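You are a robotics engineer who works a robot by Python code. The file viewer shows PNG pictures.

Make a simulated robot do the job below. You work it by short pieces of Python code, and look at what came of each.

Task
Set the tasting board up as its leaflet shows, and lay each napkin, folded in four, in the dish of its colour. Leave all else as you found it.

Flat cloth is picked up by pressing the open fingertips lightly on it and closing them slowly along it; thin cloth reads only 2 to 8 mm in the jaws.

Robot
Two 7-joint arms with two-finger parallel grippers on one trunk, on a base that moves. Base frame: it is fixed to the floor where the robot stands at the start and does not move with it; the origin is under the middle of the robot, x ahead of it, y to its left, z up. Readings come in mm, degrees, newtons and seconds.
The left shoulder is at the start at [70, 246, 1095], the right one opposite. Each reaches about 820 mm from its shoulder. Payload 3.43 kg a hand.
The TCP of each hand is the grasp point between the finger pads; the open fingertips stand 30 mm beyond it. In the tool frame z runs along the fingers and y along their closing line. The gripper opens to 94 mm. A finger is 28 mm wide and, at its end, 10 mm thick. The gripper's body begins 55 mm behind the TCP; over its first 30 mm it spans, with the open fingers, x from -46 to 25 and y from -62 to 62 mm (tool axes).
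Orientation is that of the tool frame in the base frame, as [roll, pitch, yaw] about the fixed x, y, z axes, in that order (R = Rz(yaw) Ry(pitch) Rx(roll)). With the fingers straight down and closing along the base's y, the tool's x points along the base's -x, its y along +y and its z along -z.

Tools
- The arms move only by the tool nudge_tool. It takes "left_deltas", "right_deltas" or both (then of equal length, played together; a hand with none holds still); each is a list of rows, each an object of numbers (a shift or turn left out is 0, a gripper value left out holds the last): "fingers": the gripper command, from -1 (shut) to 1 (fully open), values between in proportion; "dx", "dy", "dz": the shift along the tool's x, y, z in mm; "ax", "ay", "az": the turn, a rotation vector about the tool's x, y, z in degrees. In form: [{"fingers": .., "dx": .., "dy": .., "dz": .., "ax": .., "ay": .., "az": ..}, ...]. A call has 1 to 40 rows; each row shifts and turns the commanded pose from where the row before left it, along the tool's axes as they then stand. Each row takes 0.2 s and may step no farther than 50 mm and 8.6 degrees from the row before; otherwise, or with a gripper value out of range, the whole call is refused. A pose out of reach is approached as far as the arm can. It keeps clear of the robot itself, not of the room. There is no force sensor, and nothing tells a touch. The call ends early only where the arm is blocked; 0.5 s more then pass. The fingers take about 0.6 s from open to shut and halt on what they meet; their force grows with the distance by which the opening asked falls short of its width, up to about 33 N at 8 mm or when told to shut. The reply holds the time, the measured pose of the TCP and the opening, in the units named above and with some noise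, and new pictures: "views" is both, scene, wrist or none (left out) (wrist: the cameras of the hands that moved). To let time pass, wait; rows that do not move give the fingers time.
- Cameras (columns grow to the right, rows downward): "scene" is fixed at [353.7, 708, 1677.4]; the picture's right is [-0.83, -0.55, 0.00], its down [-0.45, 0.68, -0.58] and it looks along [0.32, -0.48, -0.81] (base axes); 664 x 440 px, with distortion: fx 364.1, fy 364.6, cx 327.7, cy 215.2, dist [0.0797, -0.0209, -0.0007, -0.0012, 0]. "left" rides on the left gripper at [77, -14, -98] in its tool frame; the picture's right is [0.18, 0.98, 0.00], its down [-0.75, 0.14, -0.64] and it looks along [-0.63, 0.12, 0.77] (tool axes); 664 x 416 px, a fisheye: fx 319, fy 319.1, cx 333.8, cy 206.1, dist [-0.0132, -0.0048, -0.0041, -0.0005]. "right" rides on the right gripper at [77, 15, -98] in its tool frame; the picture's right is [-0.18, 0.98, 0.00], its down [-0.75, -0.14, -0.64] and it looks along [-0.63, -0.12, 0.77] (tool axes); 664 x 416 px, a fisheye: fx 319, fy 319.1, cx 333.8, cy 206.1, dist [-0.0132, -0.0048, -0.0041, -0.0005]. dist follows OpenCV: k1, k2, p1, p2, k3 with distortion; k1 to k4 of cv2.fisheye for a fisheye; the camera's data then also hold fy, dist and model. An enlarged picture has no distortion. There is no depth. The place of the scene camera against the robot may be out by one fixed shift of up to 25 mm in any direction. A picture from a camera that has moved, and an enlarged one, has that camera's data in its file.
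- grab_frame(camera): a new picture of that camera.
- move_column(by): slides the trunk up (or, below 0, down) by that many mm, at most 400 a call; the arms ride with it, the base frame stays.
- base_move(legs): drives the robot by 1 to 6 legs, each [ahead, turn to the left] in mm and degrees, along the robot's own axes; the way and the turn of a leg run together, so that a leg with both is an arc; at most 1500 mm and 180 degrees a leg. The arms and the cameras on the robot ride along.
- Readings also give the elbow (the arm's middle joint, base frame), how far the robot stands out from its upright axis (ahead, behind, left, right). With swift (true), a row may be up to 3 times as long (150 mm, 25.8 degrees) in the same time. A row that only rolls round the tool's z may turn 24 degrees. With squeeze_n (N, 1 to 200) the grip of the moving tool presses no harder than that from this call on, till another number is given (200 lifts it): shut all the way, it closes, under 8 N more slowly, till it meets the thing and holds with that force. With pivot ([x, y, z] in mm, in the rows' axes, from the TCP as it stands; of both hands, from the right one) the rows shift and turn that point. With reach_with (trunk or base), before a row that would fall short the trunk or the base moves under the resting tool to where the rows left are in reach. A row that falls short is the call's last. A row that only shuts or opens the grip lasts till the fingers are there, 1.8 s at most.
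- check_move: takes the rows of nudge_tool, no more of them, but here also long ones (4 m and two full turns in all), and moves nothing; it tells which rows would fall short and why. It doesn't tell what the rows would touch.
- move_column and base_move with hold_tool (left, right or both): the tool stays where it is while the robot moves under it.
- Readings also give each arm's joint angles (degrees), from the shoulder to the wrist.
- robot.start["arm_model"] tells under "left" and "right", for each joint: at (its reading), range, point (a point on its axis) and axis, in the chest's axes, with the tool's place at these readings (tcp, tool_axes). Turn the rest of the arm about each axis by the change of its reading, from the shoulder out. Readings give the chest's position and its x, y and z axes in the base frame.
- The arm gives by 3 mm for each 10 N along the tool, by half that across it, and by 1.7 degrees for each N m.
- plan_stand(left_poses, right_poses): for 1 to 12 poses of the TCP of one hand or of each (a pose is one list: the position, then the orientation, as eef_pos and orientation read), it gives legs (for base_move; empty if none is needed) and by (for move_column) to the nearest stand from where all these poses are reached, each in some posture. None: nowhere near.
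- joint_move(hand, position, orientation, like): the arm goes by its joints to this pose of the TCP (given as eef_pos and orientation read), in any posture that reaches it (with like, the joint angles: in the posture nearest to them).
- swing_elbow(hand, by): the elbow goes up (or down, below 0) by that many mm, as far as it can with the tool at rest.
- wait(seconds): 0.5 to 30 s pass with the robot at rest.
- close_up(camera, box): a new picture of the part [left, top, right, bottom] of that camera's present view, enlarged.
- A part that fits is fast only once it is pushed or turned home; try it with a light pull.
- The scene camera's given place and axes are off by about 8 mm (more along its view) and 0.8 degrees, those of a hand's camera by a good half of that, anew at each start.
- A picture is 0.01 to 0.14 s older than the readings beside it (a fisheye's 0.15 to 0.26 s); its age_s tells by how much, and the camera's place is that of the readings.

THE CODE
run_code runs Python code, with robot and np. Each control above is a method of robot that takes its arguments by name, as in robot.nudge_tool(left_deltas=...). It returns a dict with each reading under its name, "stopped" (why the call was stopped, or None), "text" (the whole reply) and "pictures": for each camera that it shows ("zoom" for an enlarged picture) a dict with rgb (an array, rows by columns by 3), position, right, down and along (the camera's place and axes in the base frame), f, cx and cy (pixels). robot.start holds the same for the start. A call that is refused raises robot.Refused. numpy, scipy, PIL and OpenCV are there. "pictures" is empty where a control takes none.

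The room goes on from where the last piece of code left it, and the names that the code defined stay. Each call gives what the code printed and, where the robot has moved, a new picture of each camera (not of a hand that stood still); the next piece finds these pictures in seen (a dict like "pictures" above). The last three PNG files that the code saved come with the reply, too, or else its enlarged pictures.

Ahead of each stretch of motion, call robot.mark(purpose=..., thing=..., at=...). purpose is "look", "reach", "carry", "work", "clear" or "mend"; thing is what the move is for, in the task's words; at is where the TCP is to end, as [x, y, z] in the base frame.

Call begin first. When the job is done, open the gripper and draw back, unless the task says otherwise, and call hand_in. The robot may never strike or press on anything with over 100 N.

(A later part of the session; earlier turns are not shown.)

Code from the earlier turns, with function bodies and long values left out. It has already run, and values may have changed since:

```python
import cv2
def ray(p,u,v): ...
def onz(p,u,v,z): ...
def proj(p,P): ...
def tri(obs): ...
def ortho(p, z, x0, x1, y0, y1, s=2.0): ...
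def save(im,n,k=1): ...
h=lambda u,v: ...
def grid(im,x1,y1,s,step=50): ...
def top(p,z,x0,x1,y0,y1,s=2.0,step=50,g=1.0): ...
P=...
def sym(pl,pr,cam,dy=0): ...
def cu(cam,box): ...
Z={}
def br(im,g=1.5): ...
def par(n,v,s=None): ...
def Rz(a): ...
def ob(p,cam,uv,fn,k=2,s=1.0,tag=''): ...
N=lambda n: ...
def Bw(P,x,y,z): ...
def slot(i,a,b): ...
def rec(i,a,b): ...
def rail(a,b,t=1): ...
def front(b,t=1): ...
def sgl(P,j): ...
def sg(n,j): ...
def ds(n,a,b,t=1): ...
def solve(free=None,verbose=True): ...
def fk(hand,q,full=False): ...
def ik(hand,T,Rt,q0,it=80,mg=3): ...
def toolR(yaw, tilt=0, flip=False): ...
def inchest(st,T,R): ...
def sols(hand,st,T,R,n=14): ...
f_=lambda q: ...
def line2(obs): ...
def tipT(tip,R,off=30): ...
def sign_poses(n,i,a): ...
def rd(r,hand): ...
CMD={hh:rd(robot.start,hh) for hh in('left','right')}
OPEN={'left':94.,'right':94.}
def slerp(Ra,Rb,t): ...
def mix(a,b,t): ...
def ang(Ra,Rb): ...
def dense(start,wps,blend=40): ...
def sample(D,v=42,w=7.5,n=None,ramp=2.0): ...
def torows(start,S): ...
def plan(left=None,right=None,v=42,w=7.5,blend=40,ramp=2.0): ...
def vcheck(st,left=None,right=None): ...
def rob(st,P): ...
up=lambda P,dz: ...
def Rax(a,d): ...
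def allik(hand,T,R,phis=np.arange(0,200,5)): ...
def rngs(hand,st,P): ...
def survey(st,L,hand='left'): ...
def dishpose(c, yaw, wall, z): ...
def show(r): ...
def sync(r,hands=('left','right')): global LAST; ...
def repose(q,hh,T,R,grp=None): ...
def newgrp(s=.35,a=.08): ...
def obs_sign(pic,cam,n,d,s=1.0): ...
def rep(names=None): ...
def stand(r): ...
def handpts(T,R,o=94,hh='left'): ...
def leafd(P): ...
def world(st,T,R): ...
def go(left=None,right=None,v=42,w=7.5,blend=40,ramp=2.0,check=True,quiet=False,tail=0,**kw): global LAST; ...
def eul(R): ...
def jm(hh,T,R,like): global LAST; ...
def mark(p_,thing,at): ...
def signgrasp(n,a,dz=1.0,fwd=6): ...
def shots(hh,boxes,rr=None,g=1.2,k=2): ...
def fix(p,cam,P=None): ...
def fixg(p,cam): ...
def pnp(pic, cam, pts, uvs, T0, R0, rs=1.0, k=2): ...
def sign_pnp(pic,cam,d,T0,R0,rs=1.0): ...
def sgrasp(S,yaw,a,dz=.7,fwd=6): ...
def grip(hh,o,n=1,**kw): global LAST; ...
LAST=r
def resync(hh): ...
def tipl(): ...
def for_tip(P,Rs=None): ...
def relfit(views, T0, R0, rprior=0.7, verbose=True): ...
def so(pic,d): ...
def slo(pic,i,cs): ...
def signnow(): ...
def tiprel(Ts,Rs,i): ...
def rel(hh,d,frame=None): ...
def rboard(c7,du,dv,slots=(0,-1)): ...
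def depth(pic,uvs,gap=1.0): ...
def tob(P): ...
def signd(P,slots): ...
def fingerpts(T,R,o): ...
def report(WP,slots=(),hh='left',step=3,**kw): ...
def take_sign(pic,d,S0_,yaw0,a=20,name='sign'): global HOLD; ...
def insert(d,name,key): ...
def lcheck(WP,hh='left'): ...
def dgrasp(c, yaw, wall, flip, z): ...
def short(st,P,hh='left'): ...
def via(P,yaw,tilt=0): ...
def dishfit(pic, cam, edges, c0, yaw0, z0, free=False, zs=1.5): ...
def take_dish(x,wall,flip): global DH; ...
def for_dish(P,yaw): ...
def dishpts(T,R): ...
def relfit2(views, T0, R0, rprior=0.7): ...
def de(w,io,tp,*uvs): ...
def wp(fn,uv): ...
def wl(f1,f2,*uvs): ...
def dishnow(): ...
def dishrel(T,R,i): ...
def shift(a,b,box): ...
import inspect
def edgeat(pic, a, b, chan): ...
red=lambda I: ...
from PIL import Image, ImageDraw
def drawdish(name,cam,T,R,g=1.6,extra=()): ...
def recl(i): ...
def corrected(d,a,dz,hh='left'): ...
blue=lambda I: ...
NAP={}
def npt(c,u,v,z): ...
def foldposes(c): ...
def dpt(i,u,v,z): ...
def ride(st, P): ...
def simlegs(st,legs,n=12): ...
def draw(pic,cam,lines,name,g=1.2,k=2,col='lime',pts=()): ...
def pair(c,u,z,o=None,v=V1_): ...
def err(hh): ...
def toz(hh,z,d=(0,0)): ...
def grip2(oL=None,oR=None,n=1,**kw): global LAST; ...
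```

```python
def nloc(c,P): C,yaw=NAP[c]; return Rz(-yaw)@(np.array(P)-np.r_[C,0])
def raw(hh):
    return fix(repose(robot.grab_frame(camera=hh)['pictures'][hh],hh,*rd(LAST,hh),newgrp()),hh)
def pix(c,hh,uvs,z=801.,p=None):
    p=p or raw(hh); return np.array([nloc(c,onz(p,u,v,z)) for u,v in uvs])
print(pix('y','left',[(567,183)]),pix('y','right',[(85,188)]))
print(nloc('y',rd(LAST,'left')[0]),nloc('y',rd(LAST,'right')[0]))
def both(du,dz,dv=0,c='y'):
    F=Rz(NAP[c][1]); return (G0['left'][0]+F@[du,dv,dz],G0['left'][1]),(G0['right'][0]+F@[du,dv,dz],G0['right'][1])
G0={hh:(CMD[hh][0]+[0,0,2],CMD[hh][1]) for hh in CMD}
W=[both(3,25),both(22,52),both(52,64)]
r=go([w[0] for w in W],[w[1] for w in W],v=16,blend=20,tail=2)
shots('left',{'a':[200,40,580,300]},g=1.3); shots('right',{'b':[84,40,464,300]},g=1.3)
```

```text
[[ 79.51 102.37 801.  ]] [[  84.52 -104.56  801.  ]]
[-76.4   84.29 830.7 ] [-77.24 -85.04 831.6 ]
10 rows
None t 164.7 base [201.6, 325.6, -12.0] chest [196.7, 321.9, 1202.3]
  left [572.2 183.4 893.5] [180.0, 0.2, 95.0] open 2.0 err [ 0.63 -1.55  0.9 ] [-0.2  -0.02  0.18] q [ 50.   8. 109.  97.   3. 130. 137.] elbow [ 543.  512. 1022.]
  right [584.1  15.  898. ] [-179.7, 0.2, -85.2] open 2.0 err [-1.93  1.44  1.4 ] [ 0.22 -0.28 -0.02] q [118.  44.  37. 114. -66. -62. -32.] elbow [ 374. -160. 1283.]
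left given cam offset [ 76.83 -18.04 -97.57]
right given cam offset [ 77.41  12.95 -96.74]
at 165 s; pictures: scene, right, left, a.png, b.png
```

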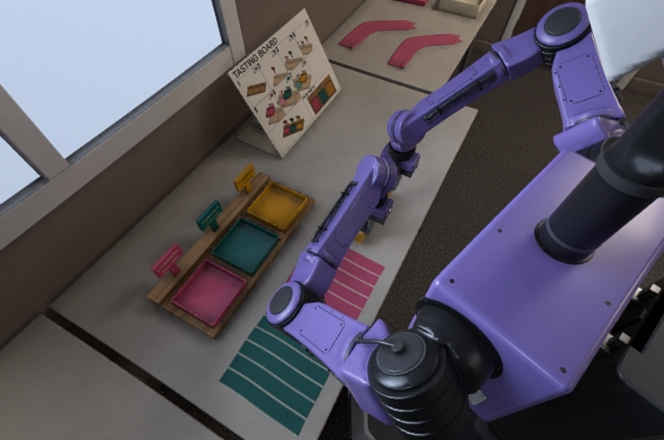

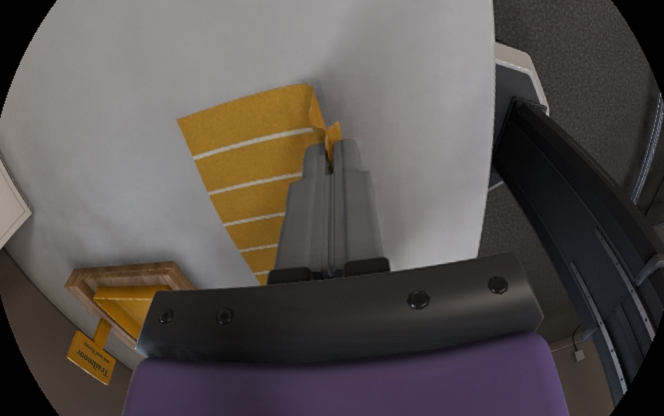

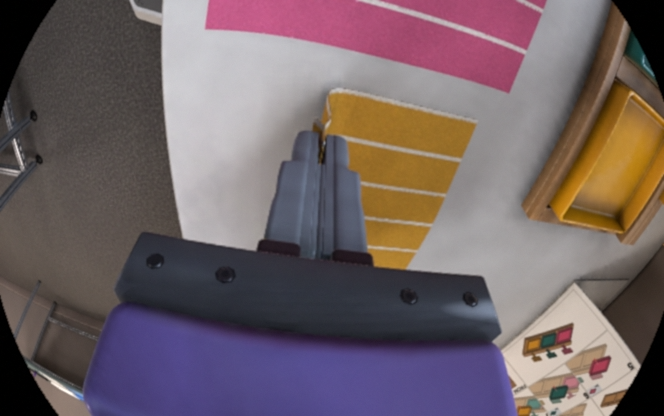

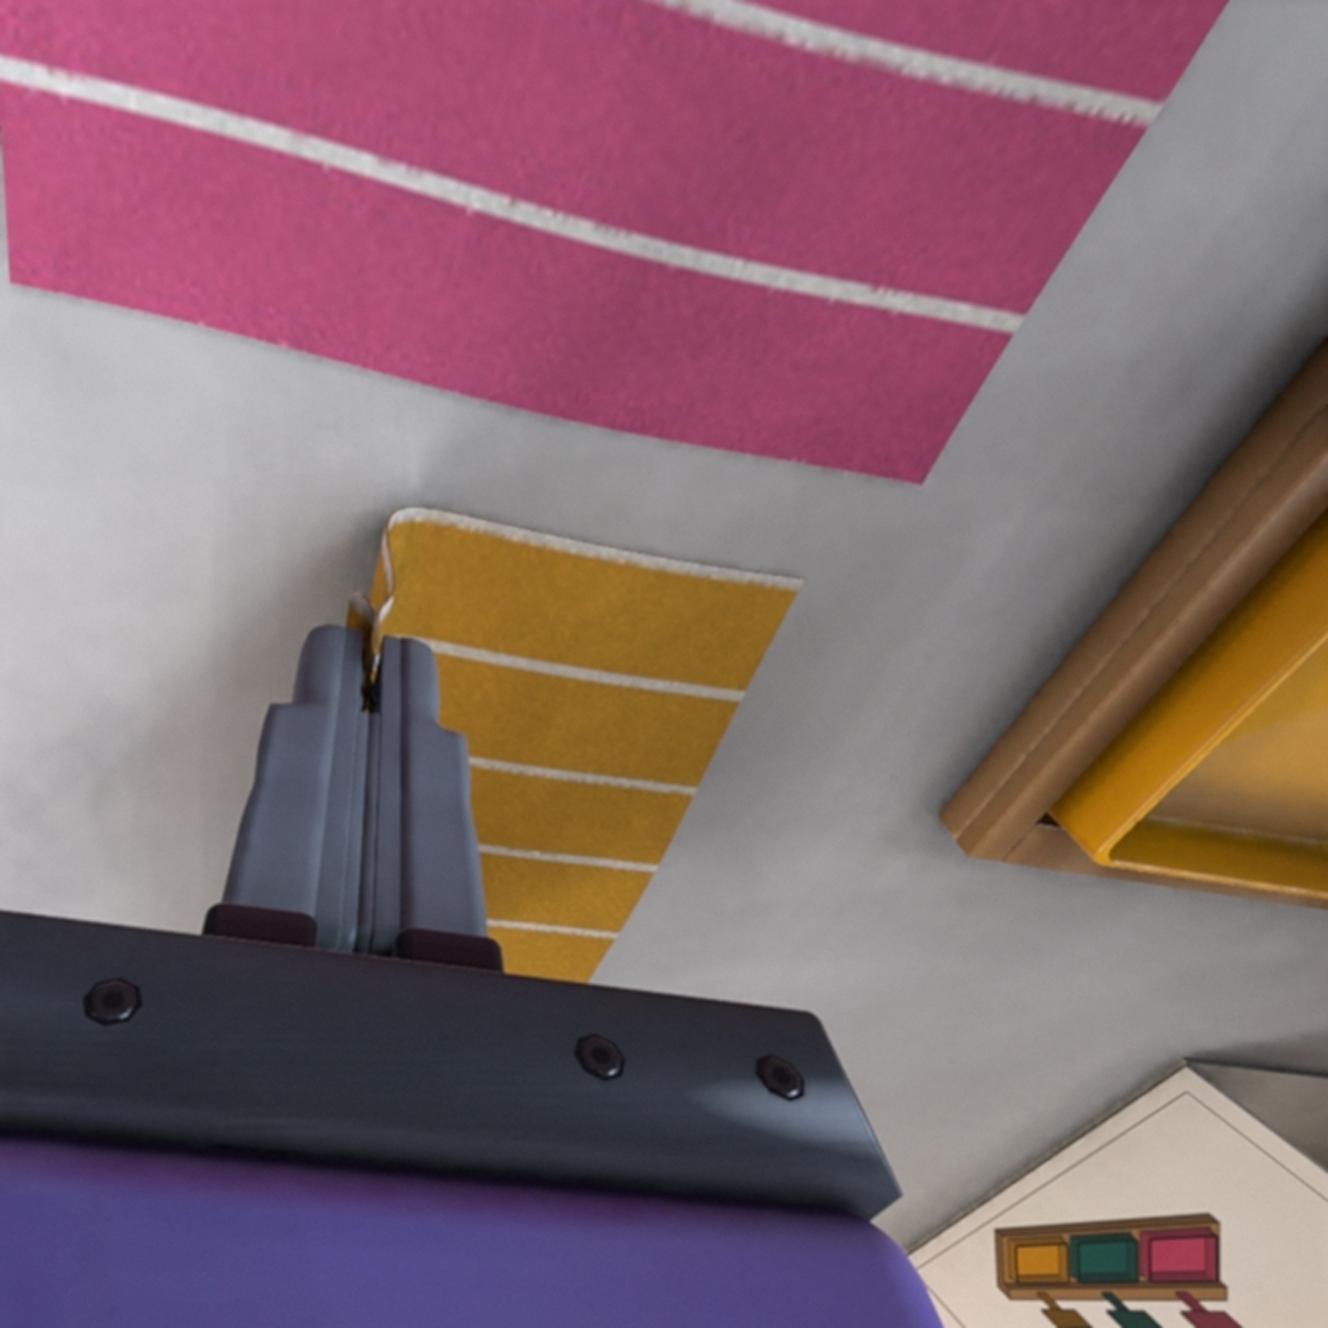

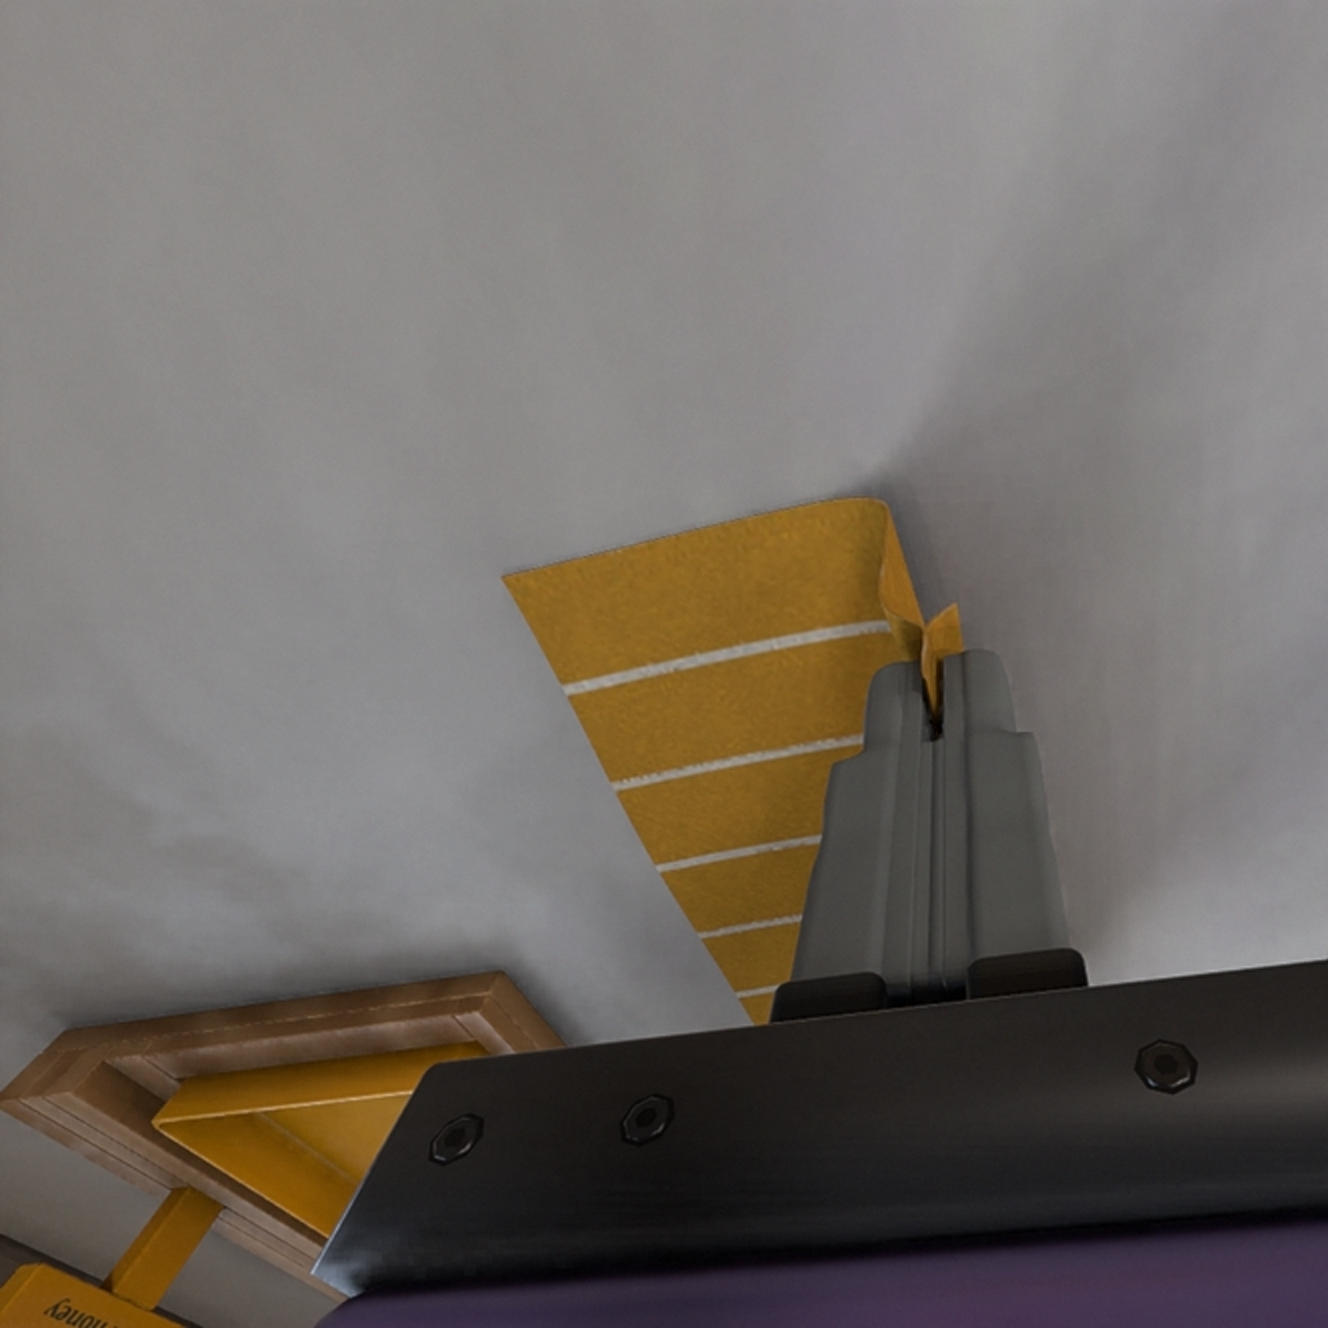

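```python
def side(c,pic,cam,v,u0=-70,u1=110,z0=790,z1=900,s=5,axis='u',g=1.3):
    q=fix(pic,cam); U,Zz=np.meshgrid(np.arange(u0,u1,1/s),np.arange(z1,z0,-1/s)); C,yaw=NAP[c]
    L=np.stack([U.ravel(),np.full(U.size,v),Zz.ravel()] if axis=='u' else [np.full(U.size,v),U.ravel(),Zz.ravel()],1)
    uv=proj(q,np.r_[C,0]+L@Rz(yaw).T).astype(np.float32)
    im=br(cv2.remap(pic['rgb'],uv[:,0].reshape(U.shape),uv[:,1].reshape(U.shape),cv2.INTER_CUBIC),g).astype('uint8').copy()
    for u in range(int(np.ceil(u0/20))*20,int(u1),20):
        x=int((u-u0)*s); cv2.line(im,(x,0),(x,8),(0,255,0),1); cv2.putText(im,str(u),(x-10,22),0,.4,(0,255,0))
        for z in range(800,int(z1),20): cv2.circle(im,(x,int((z1-z)*s)),1,(0,255,0),-1)
    return im
def plan_view(c,pic,cam,z=802,u0=-130,u1=130,v0=-130,v1=130,s=3,g=1.2):
    q=fix(pic,cam); Vv,U=np.meshgrid(np.arange(v1,v0,-1/s),np.arange(u1,u0,-1/s)); C,yaw=NAP[c]
    uv=proj(q,np.r_[C,0]+np.stack([U.ravel(),Vv.ravel(),np.full(U.size,z)],1)@Rz(yaw).T).astype(np.float32)
    im=br(cv2.remap(pic['rgb'],uv[:,0].reshape(U.shape),uv[:,1].reshape(U.shape),cv2.INTER_CUBIC),g).astype('uint8').copy()
    for u in range(int(np.ceil(u0/20))*20,int(u1),20):
        y=int((u1-u)*s); cv2.putText(im,str(u),(2,y+4),0,.4,(0,255,0))
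        for v in range(int(np.ceil(v0/20))*20,int(v1),20):
            x=int((v1-v)*s); cv2.circle(im,(x,y),1,(0,255,0),-1)
            if u==int(np.ceil(u0/20))*20: cv2.putText(im,str(v),(x-10,12),0,.4,(0,255,0))
    return im
def out(name,im): Image.fromarray(im).save(name+'.png')
out('side',np.vstack([side('y',Z['a'],'left',103),side('y',Z['b'],'right',-104)]))
print(nloc('y',onz(fix(Z['a'],'left'),*h(804,577),801)),nloc('y',onz(fix(Z['b'],'right'),*h(502,576),801)))
```

```text
[ 86.17 102.38 801.  ] [  87.11 -105.9   801.  ]
at 165 s; pictures: side.png
```

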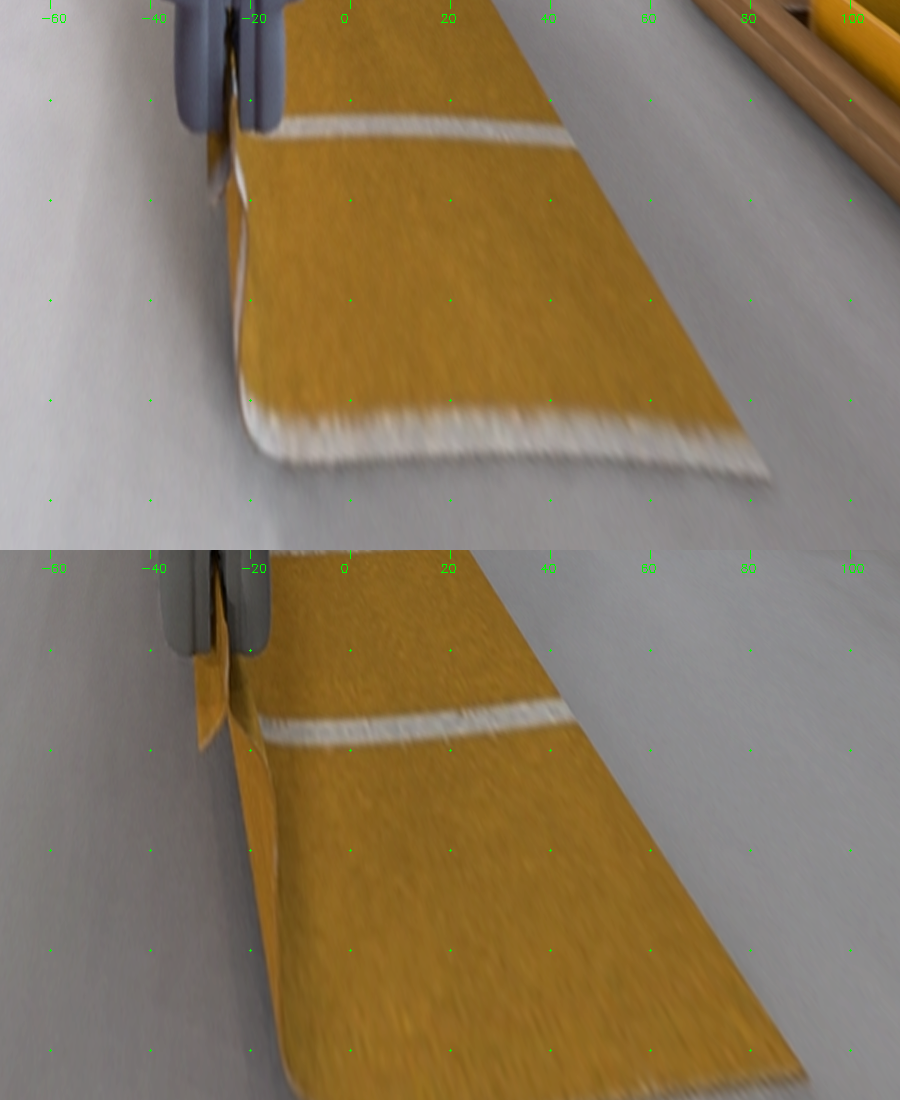

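```python
def at(u,hgt,dv=0): return both(u+76.5,hgt+1,dv)
W=[at(-30,120),at(-48,176)]
mark('work','yellow napkin',at(0,0)[0][0])
r=go([w[0] for w in W],[w[1] for w in W],v=24,blend=30,tail=3)
shots('left',{'a':[200,0,460,240]},g=1.3); shots('right',{'b':[204,0,464,240]},g=1.3)
Z['sc']=cu('scene',[320,150,440,270]); save(br(Z['sc']['rgb'],1.4),'sc.png',2)
```

```text
10 rows
None t 166.7 base [201.6, 325.6, -12.0] chest [198.3, 322.0, 1200.3]
  left [ 547.7  181.4 1004.8] [180.0, 0.2, 95.0] open 2.0 err [-0.45 -1.58 -0.8 ] [-0.2  -0.02  0.18] q [ 64.   6. 111. 104.   8. 146. 137.] elbow [ 579.  497. 1081.]
  right [ 562.8   11.7 1008. ] [-179.7, 0.2, -85.2] open 2.0 err [ 0.19  0.11 -1.6 ] [ 0.22 -0.28 -0.02] q [137.  52.  37. 123. -51. -78. -31.] elbow [ 314. -178. 1330.]
left given cam offset [ 77.22 -15.7  -97.77]
right given cam offset [ 77.97  13.39 -97.64]
at 168 s; pictures: scene, right, left, a.png, b.png, sc.png
```

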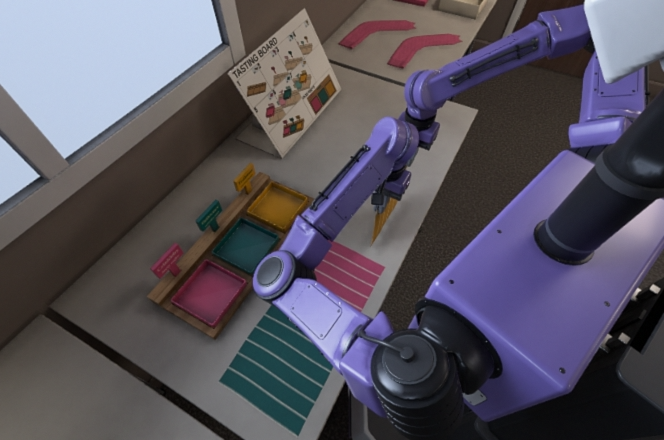

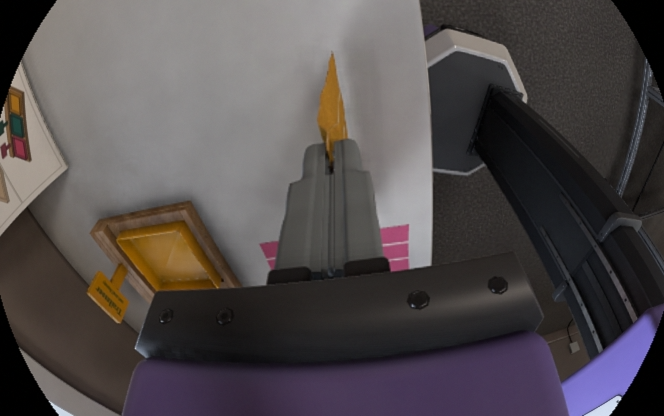

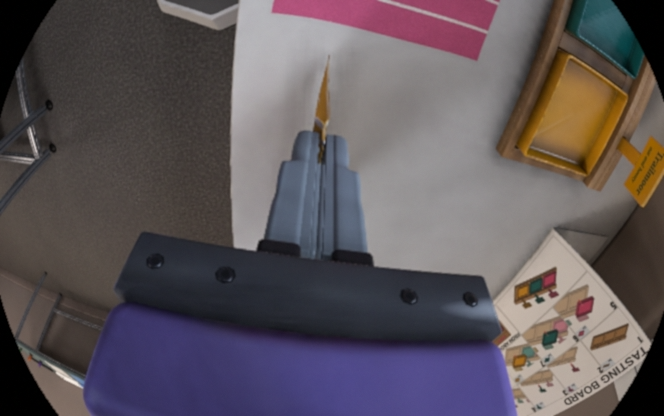

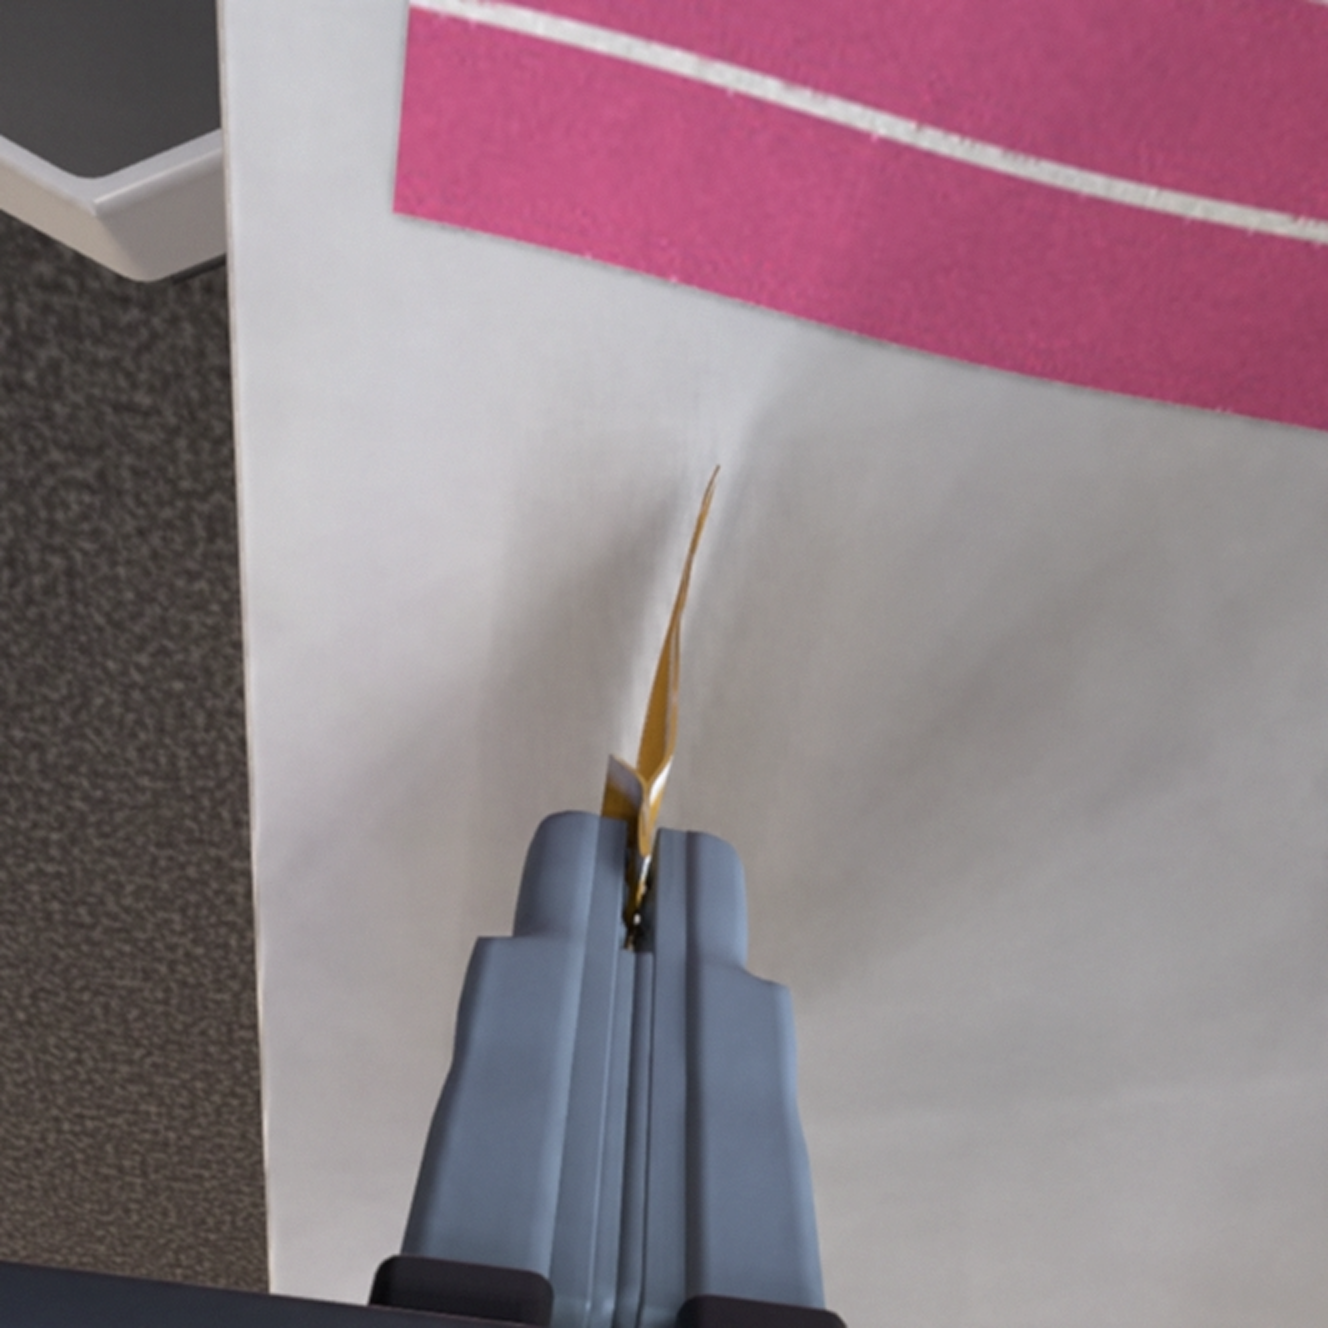

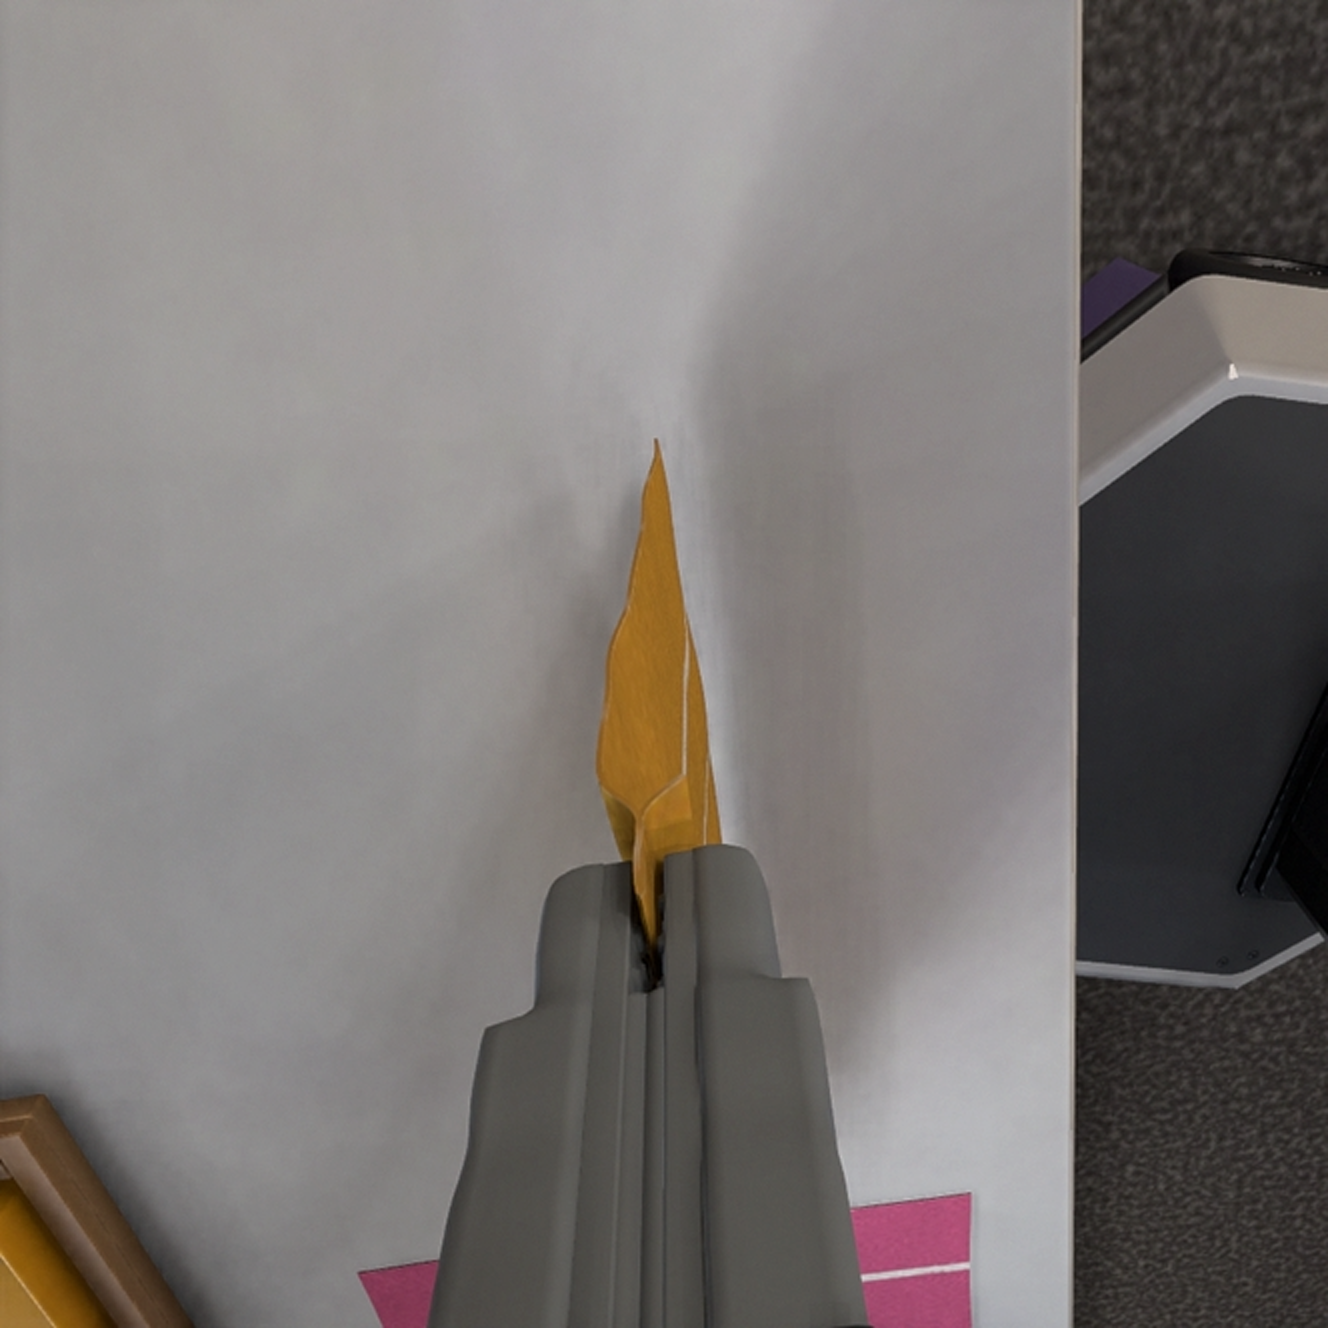

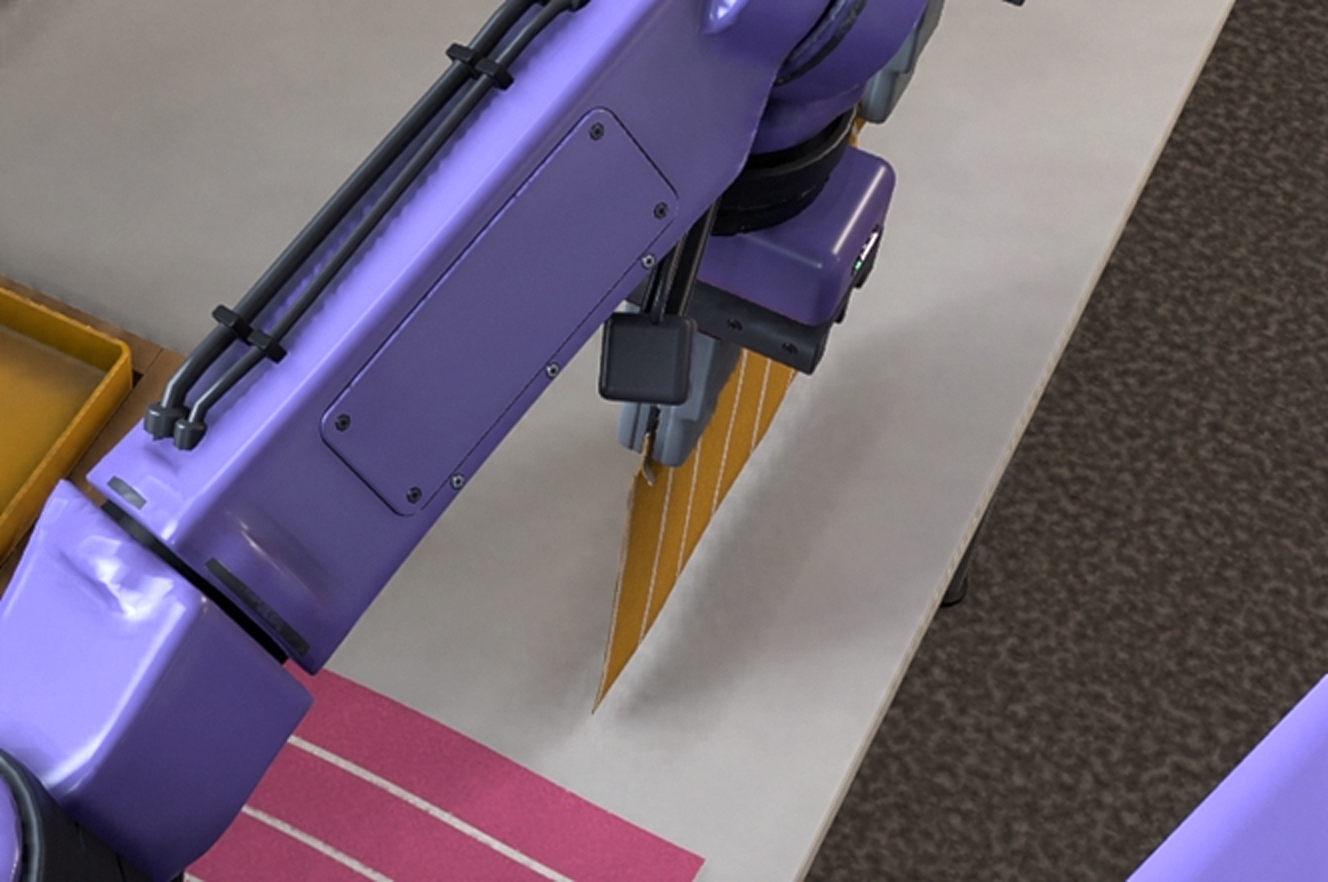

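```python
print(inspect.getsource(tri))
def tri2(*obs):
    A=np.zeros((3,3)); b=np.zeros(3)
    for pic,cam,uv in obs:
        q=fix(pic,cam); d=ray(q,*h(*uv)); d=d/np.linalg.norm(d); M=np.eye(3)-np.outer(d,d); A+=M; b+=M@q['position']
    return np.linalg.solve(A,b)
P=tri2((Z['a'],'left',(717,464)),(Z['sc'],'scene',(594,714))); print(nloc('y',P))
for hh in CMD: print(nloc('y',rd(LAST,hh)[0]))
for z in(805,810,815): print(z,nloc('y',onz(fix(Z['a'],'left'),*h(717,464),z)),nloc('y',onz(fix(Z['b'],'right'),*h(656,438),z)),nloc('y',onz(fix(Z['sc'],'scene'),*h(594,714),z)))
```

```text
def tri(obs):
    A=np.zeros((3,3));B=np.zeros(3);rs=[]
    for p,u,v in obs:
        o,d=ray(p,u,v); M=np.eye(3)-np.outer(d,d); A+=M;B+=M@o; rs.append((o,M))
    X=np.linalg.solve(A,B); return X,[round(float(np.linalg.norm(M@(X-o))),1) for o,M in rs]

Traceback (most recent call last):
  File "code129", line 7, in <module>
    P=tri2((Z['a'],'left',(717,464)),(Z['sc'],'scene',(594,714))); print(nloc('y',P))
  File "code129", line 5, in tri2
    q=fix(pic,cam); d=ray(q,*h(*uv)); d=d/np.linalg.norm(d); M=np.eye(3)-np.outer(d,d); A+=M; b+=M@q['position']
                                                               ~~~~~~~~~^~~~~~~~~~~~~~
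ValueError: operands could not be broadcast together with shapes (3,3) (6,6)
at 168 s; pictures: none, as the robot has not moved
```

```python
def tri2(*obs): return tri([(fix(p,c),*h(*uv)) for p,c,uv in obs])
P,e=tri2((Z['a'],'left',(717,464)),(Z['sc'],'scene',(594,714))); print(nloc('y',P),e)
for hh in CMD: print(nloc('y',rd(LAST,hh)[0]))
for z in(805,810,815): print(z,nloc('y',onz(fix(Z['a'],'left'),*h(717,464),z)),nloc('y',onz(fix(Z['b'],'right'),*h(656,438),z)),nloc('y',onz(fix(Z['sc'],'scene'),*h(594,714),z)))
```

```text
[-40.55  95.85 801.89] [4.5, 4.5]
[ -47.58   84.47 1004.8 ]
[ -46.8  -85.9 1008. ]
805 [-36.4   97.91 805.  ] [ -46.93 -106.08  805.  ] [-45.42  96.26 805.  ]
810 [-36.72  99.05 810.  ] [ -47.18 -107.08  810.  ] [-46.27  99.13 810.  ]
815 [-37.04 100.18 815.  ] [ -47.42 -108.09  815.  ] [-47.13 101.99 815.  ]
at 168 s; pictures: none, as the robot has not moved
```

```python
W=[at(-30,161),at(72,60)]
r=go([w[0] for w in W],[w[1] for w in W],v=18,blend=10,ramp=3,tail=2)
shots('left',{'a':[90,20,450,280]},g=1.3); shots('right',{'b':[214,20,574,280]},g=1.3)
```

```text
14 rows
None t 171.1 base [201.6, 325.6, -12.0] chest [198.0, 322.2, 1199.8]
  left [668.9 192.8 890.3] [179.9, 0.1, 95.0] open 2.0 err [ 1.17 -0.26  0.7 ] [-0.09 -0.11  0.18] q [ 54.   7. 114.  81.   8. 124. 126.] elbow [ 557.  508. 1039.]
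  right [681.1  21.4 891.1] [-179.7, 0.2, -85.2] open 2.0 err [-1.09 -0.27 -2.5 ] [ 0.22 -0.28 -0.02] q [109.  31.  44.  90. -53. -65. -43.] elbow [ 434. -116. 1262.]
left given cam offset [ 77.15 -16.25 -98.96]
right given cam offset [ 76.28  11.94 -99.23]
at 171 s; pictures: scene, right, left, a.png, b.png
```

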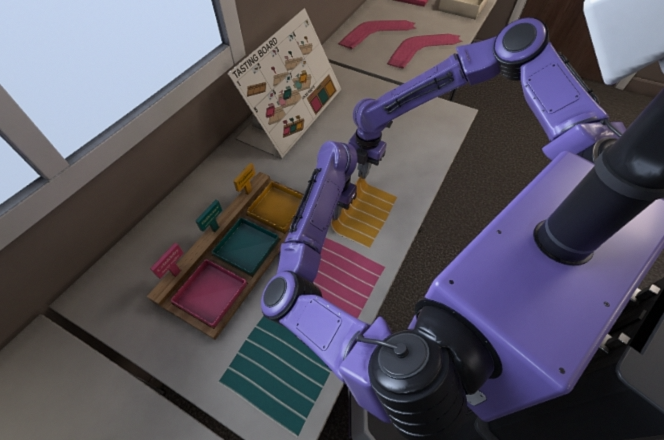

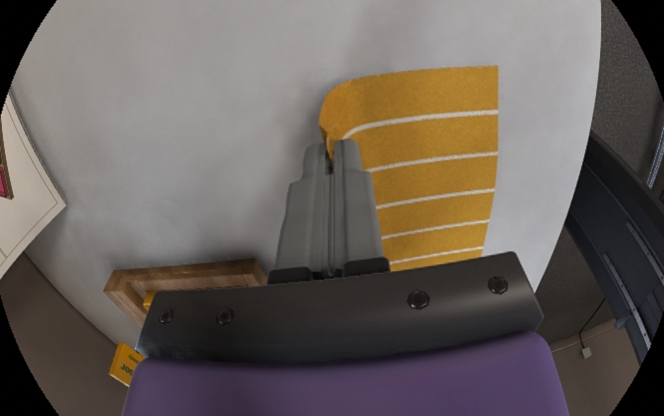

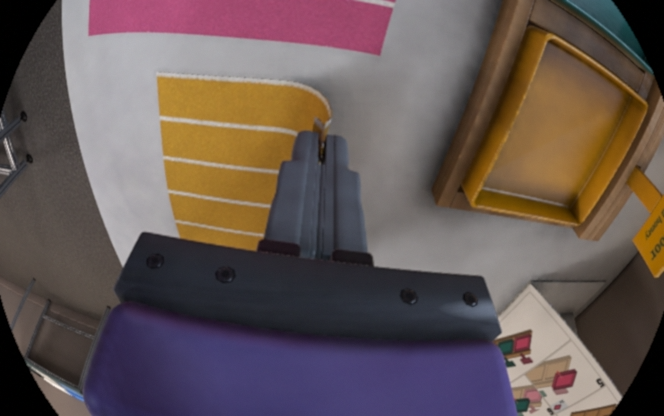

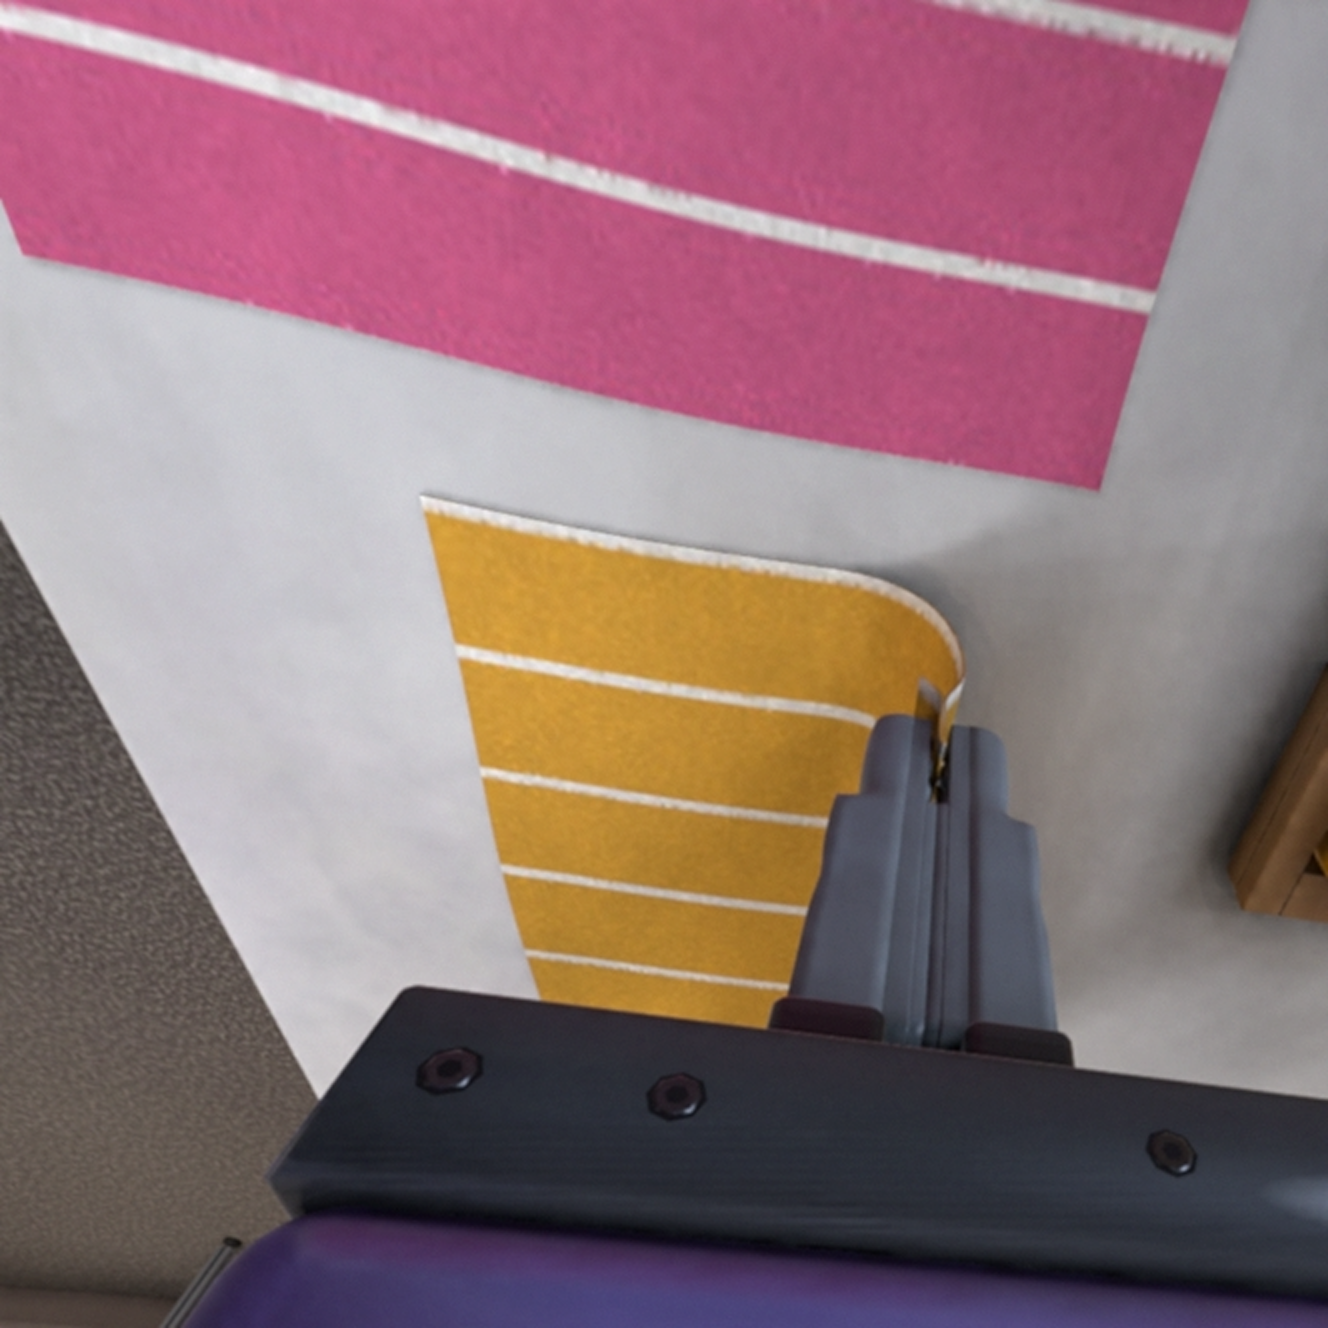

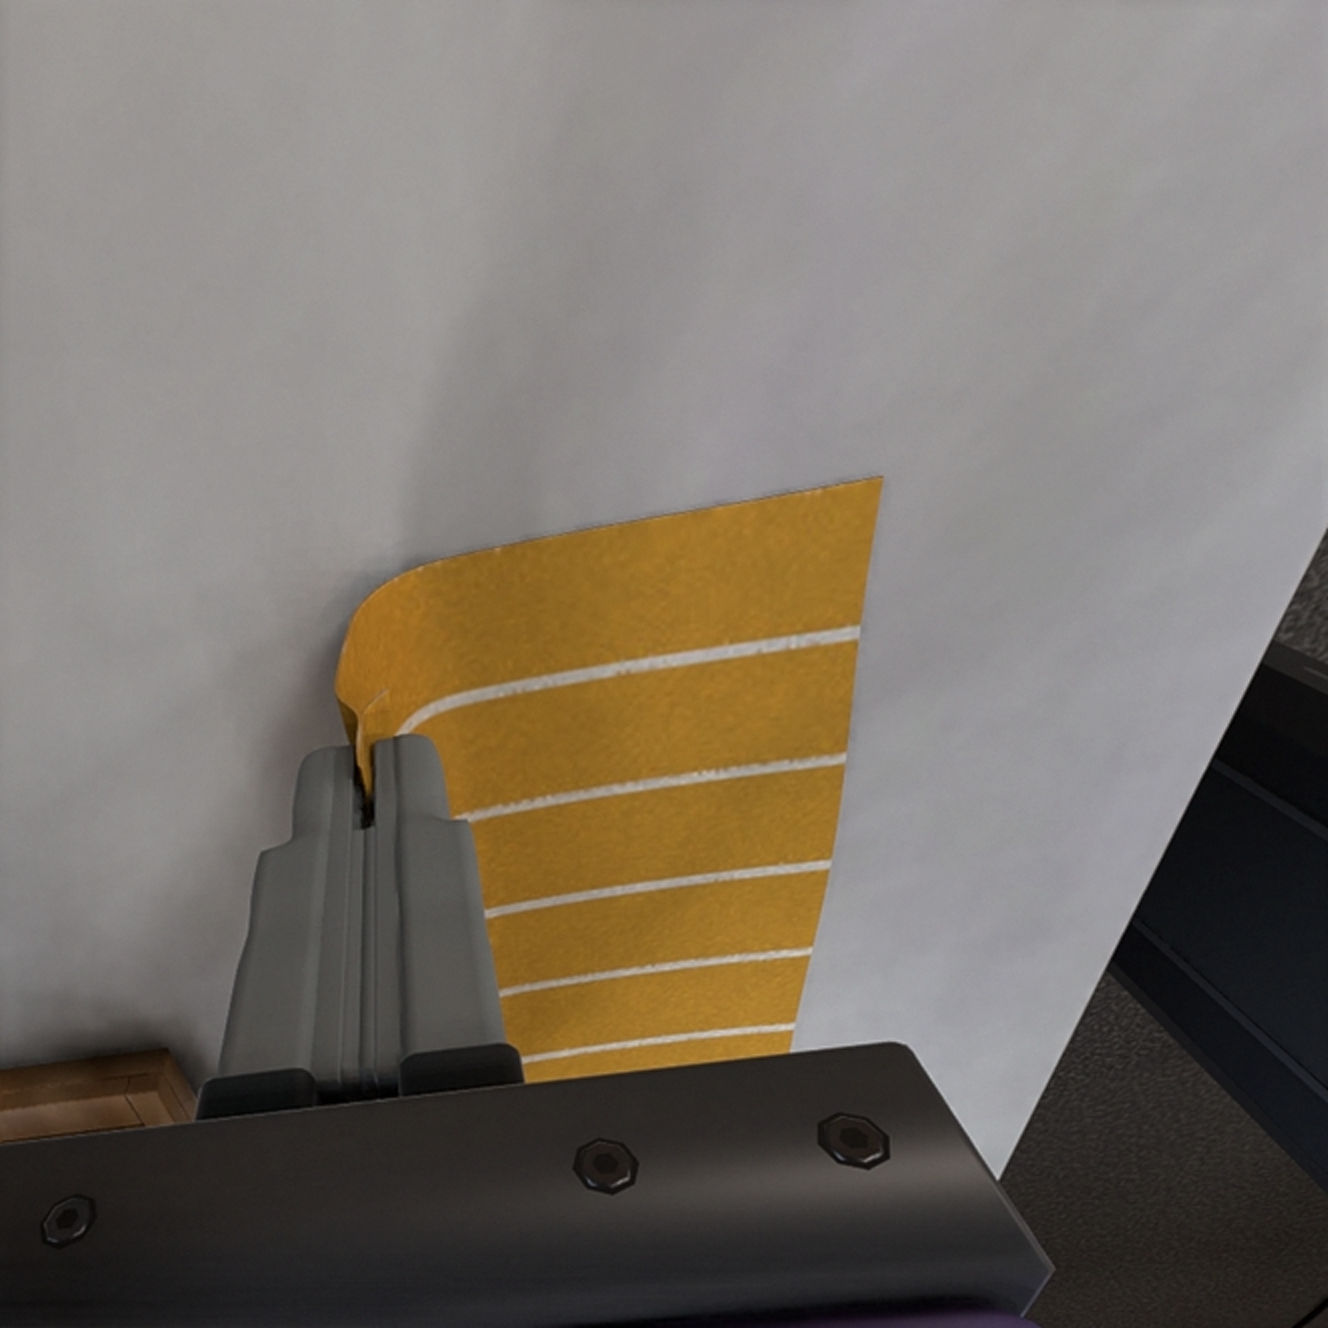

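```python
def zp(c,name,cam,uvs,z=801.): return np.array([nloc(c,onz(fix(Z[name],cam),*h(*uv),z)) for uv in uvs]).round(1)
print(zp('y','a','left',[(420,494),(640,537),(830,568),(540,1000)]),zp('y','b','right',[(883,476),(650,516),(460,551),(792,1050)]))
for hh in CMD: print(nloc('y',rd(LAST,hh)[0]))
out('side',np.vstack([side('y',Z['a'],'left',101),side('y',Z['b'],'right',-107)]))
```

```text
[[-43.2 100.1 801. ]
 [  3.3 100.2 801. ]
 [ 45.8 101.8 801. ]
 [-40.3 -62.  801. ]] [[ -37.9 -108.9  801. ]
 [   9.1 -109.9  801. ]
 [  49.8 -110.2  801. ]
 [ -43.4   74.7  801. ]]
[ 74.15  85.64 890.3 ]
[ 71.9  -86.18 891.1 ]
at 171 s; pictures: side.png
```

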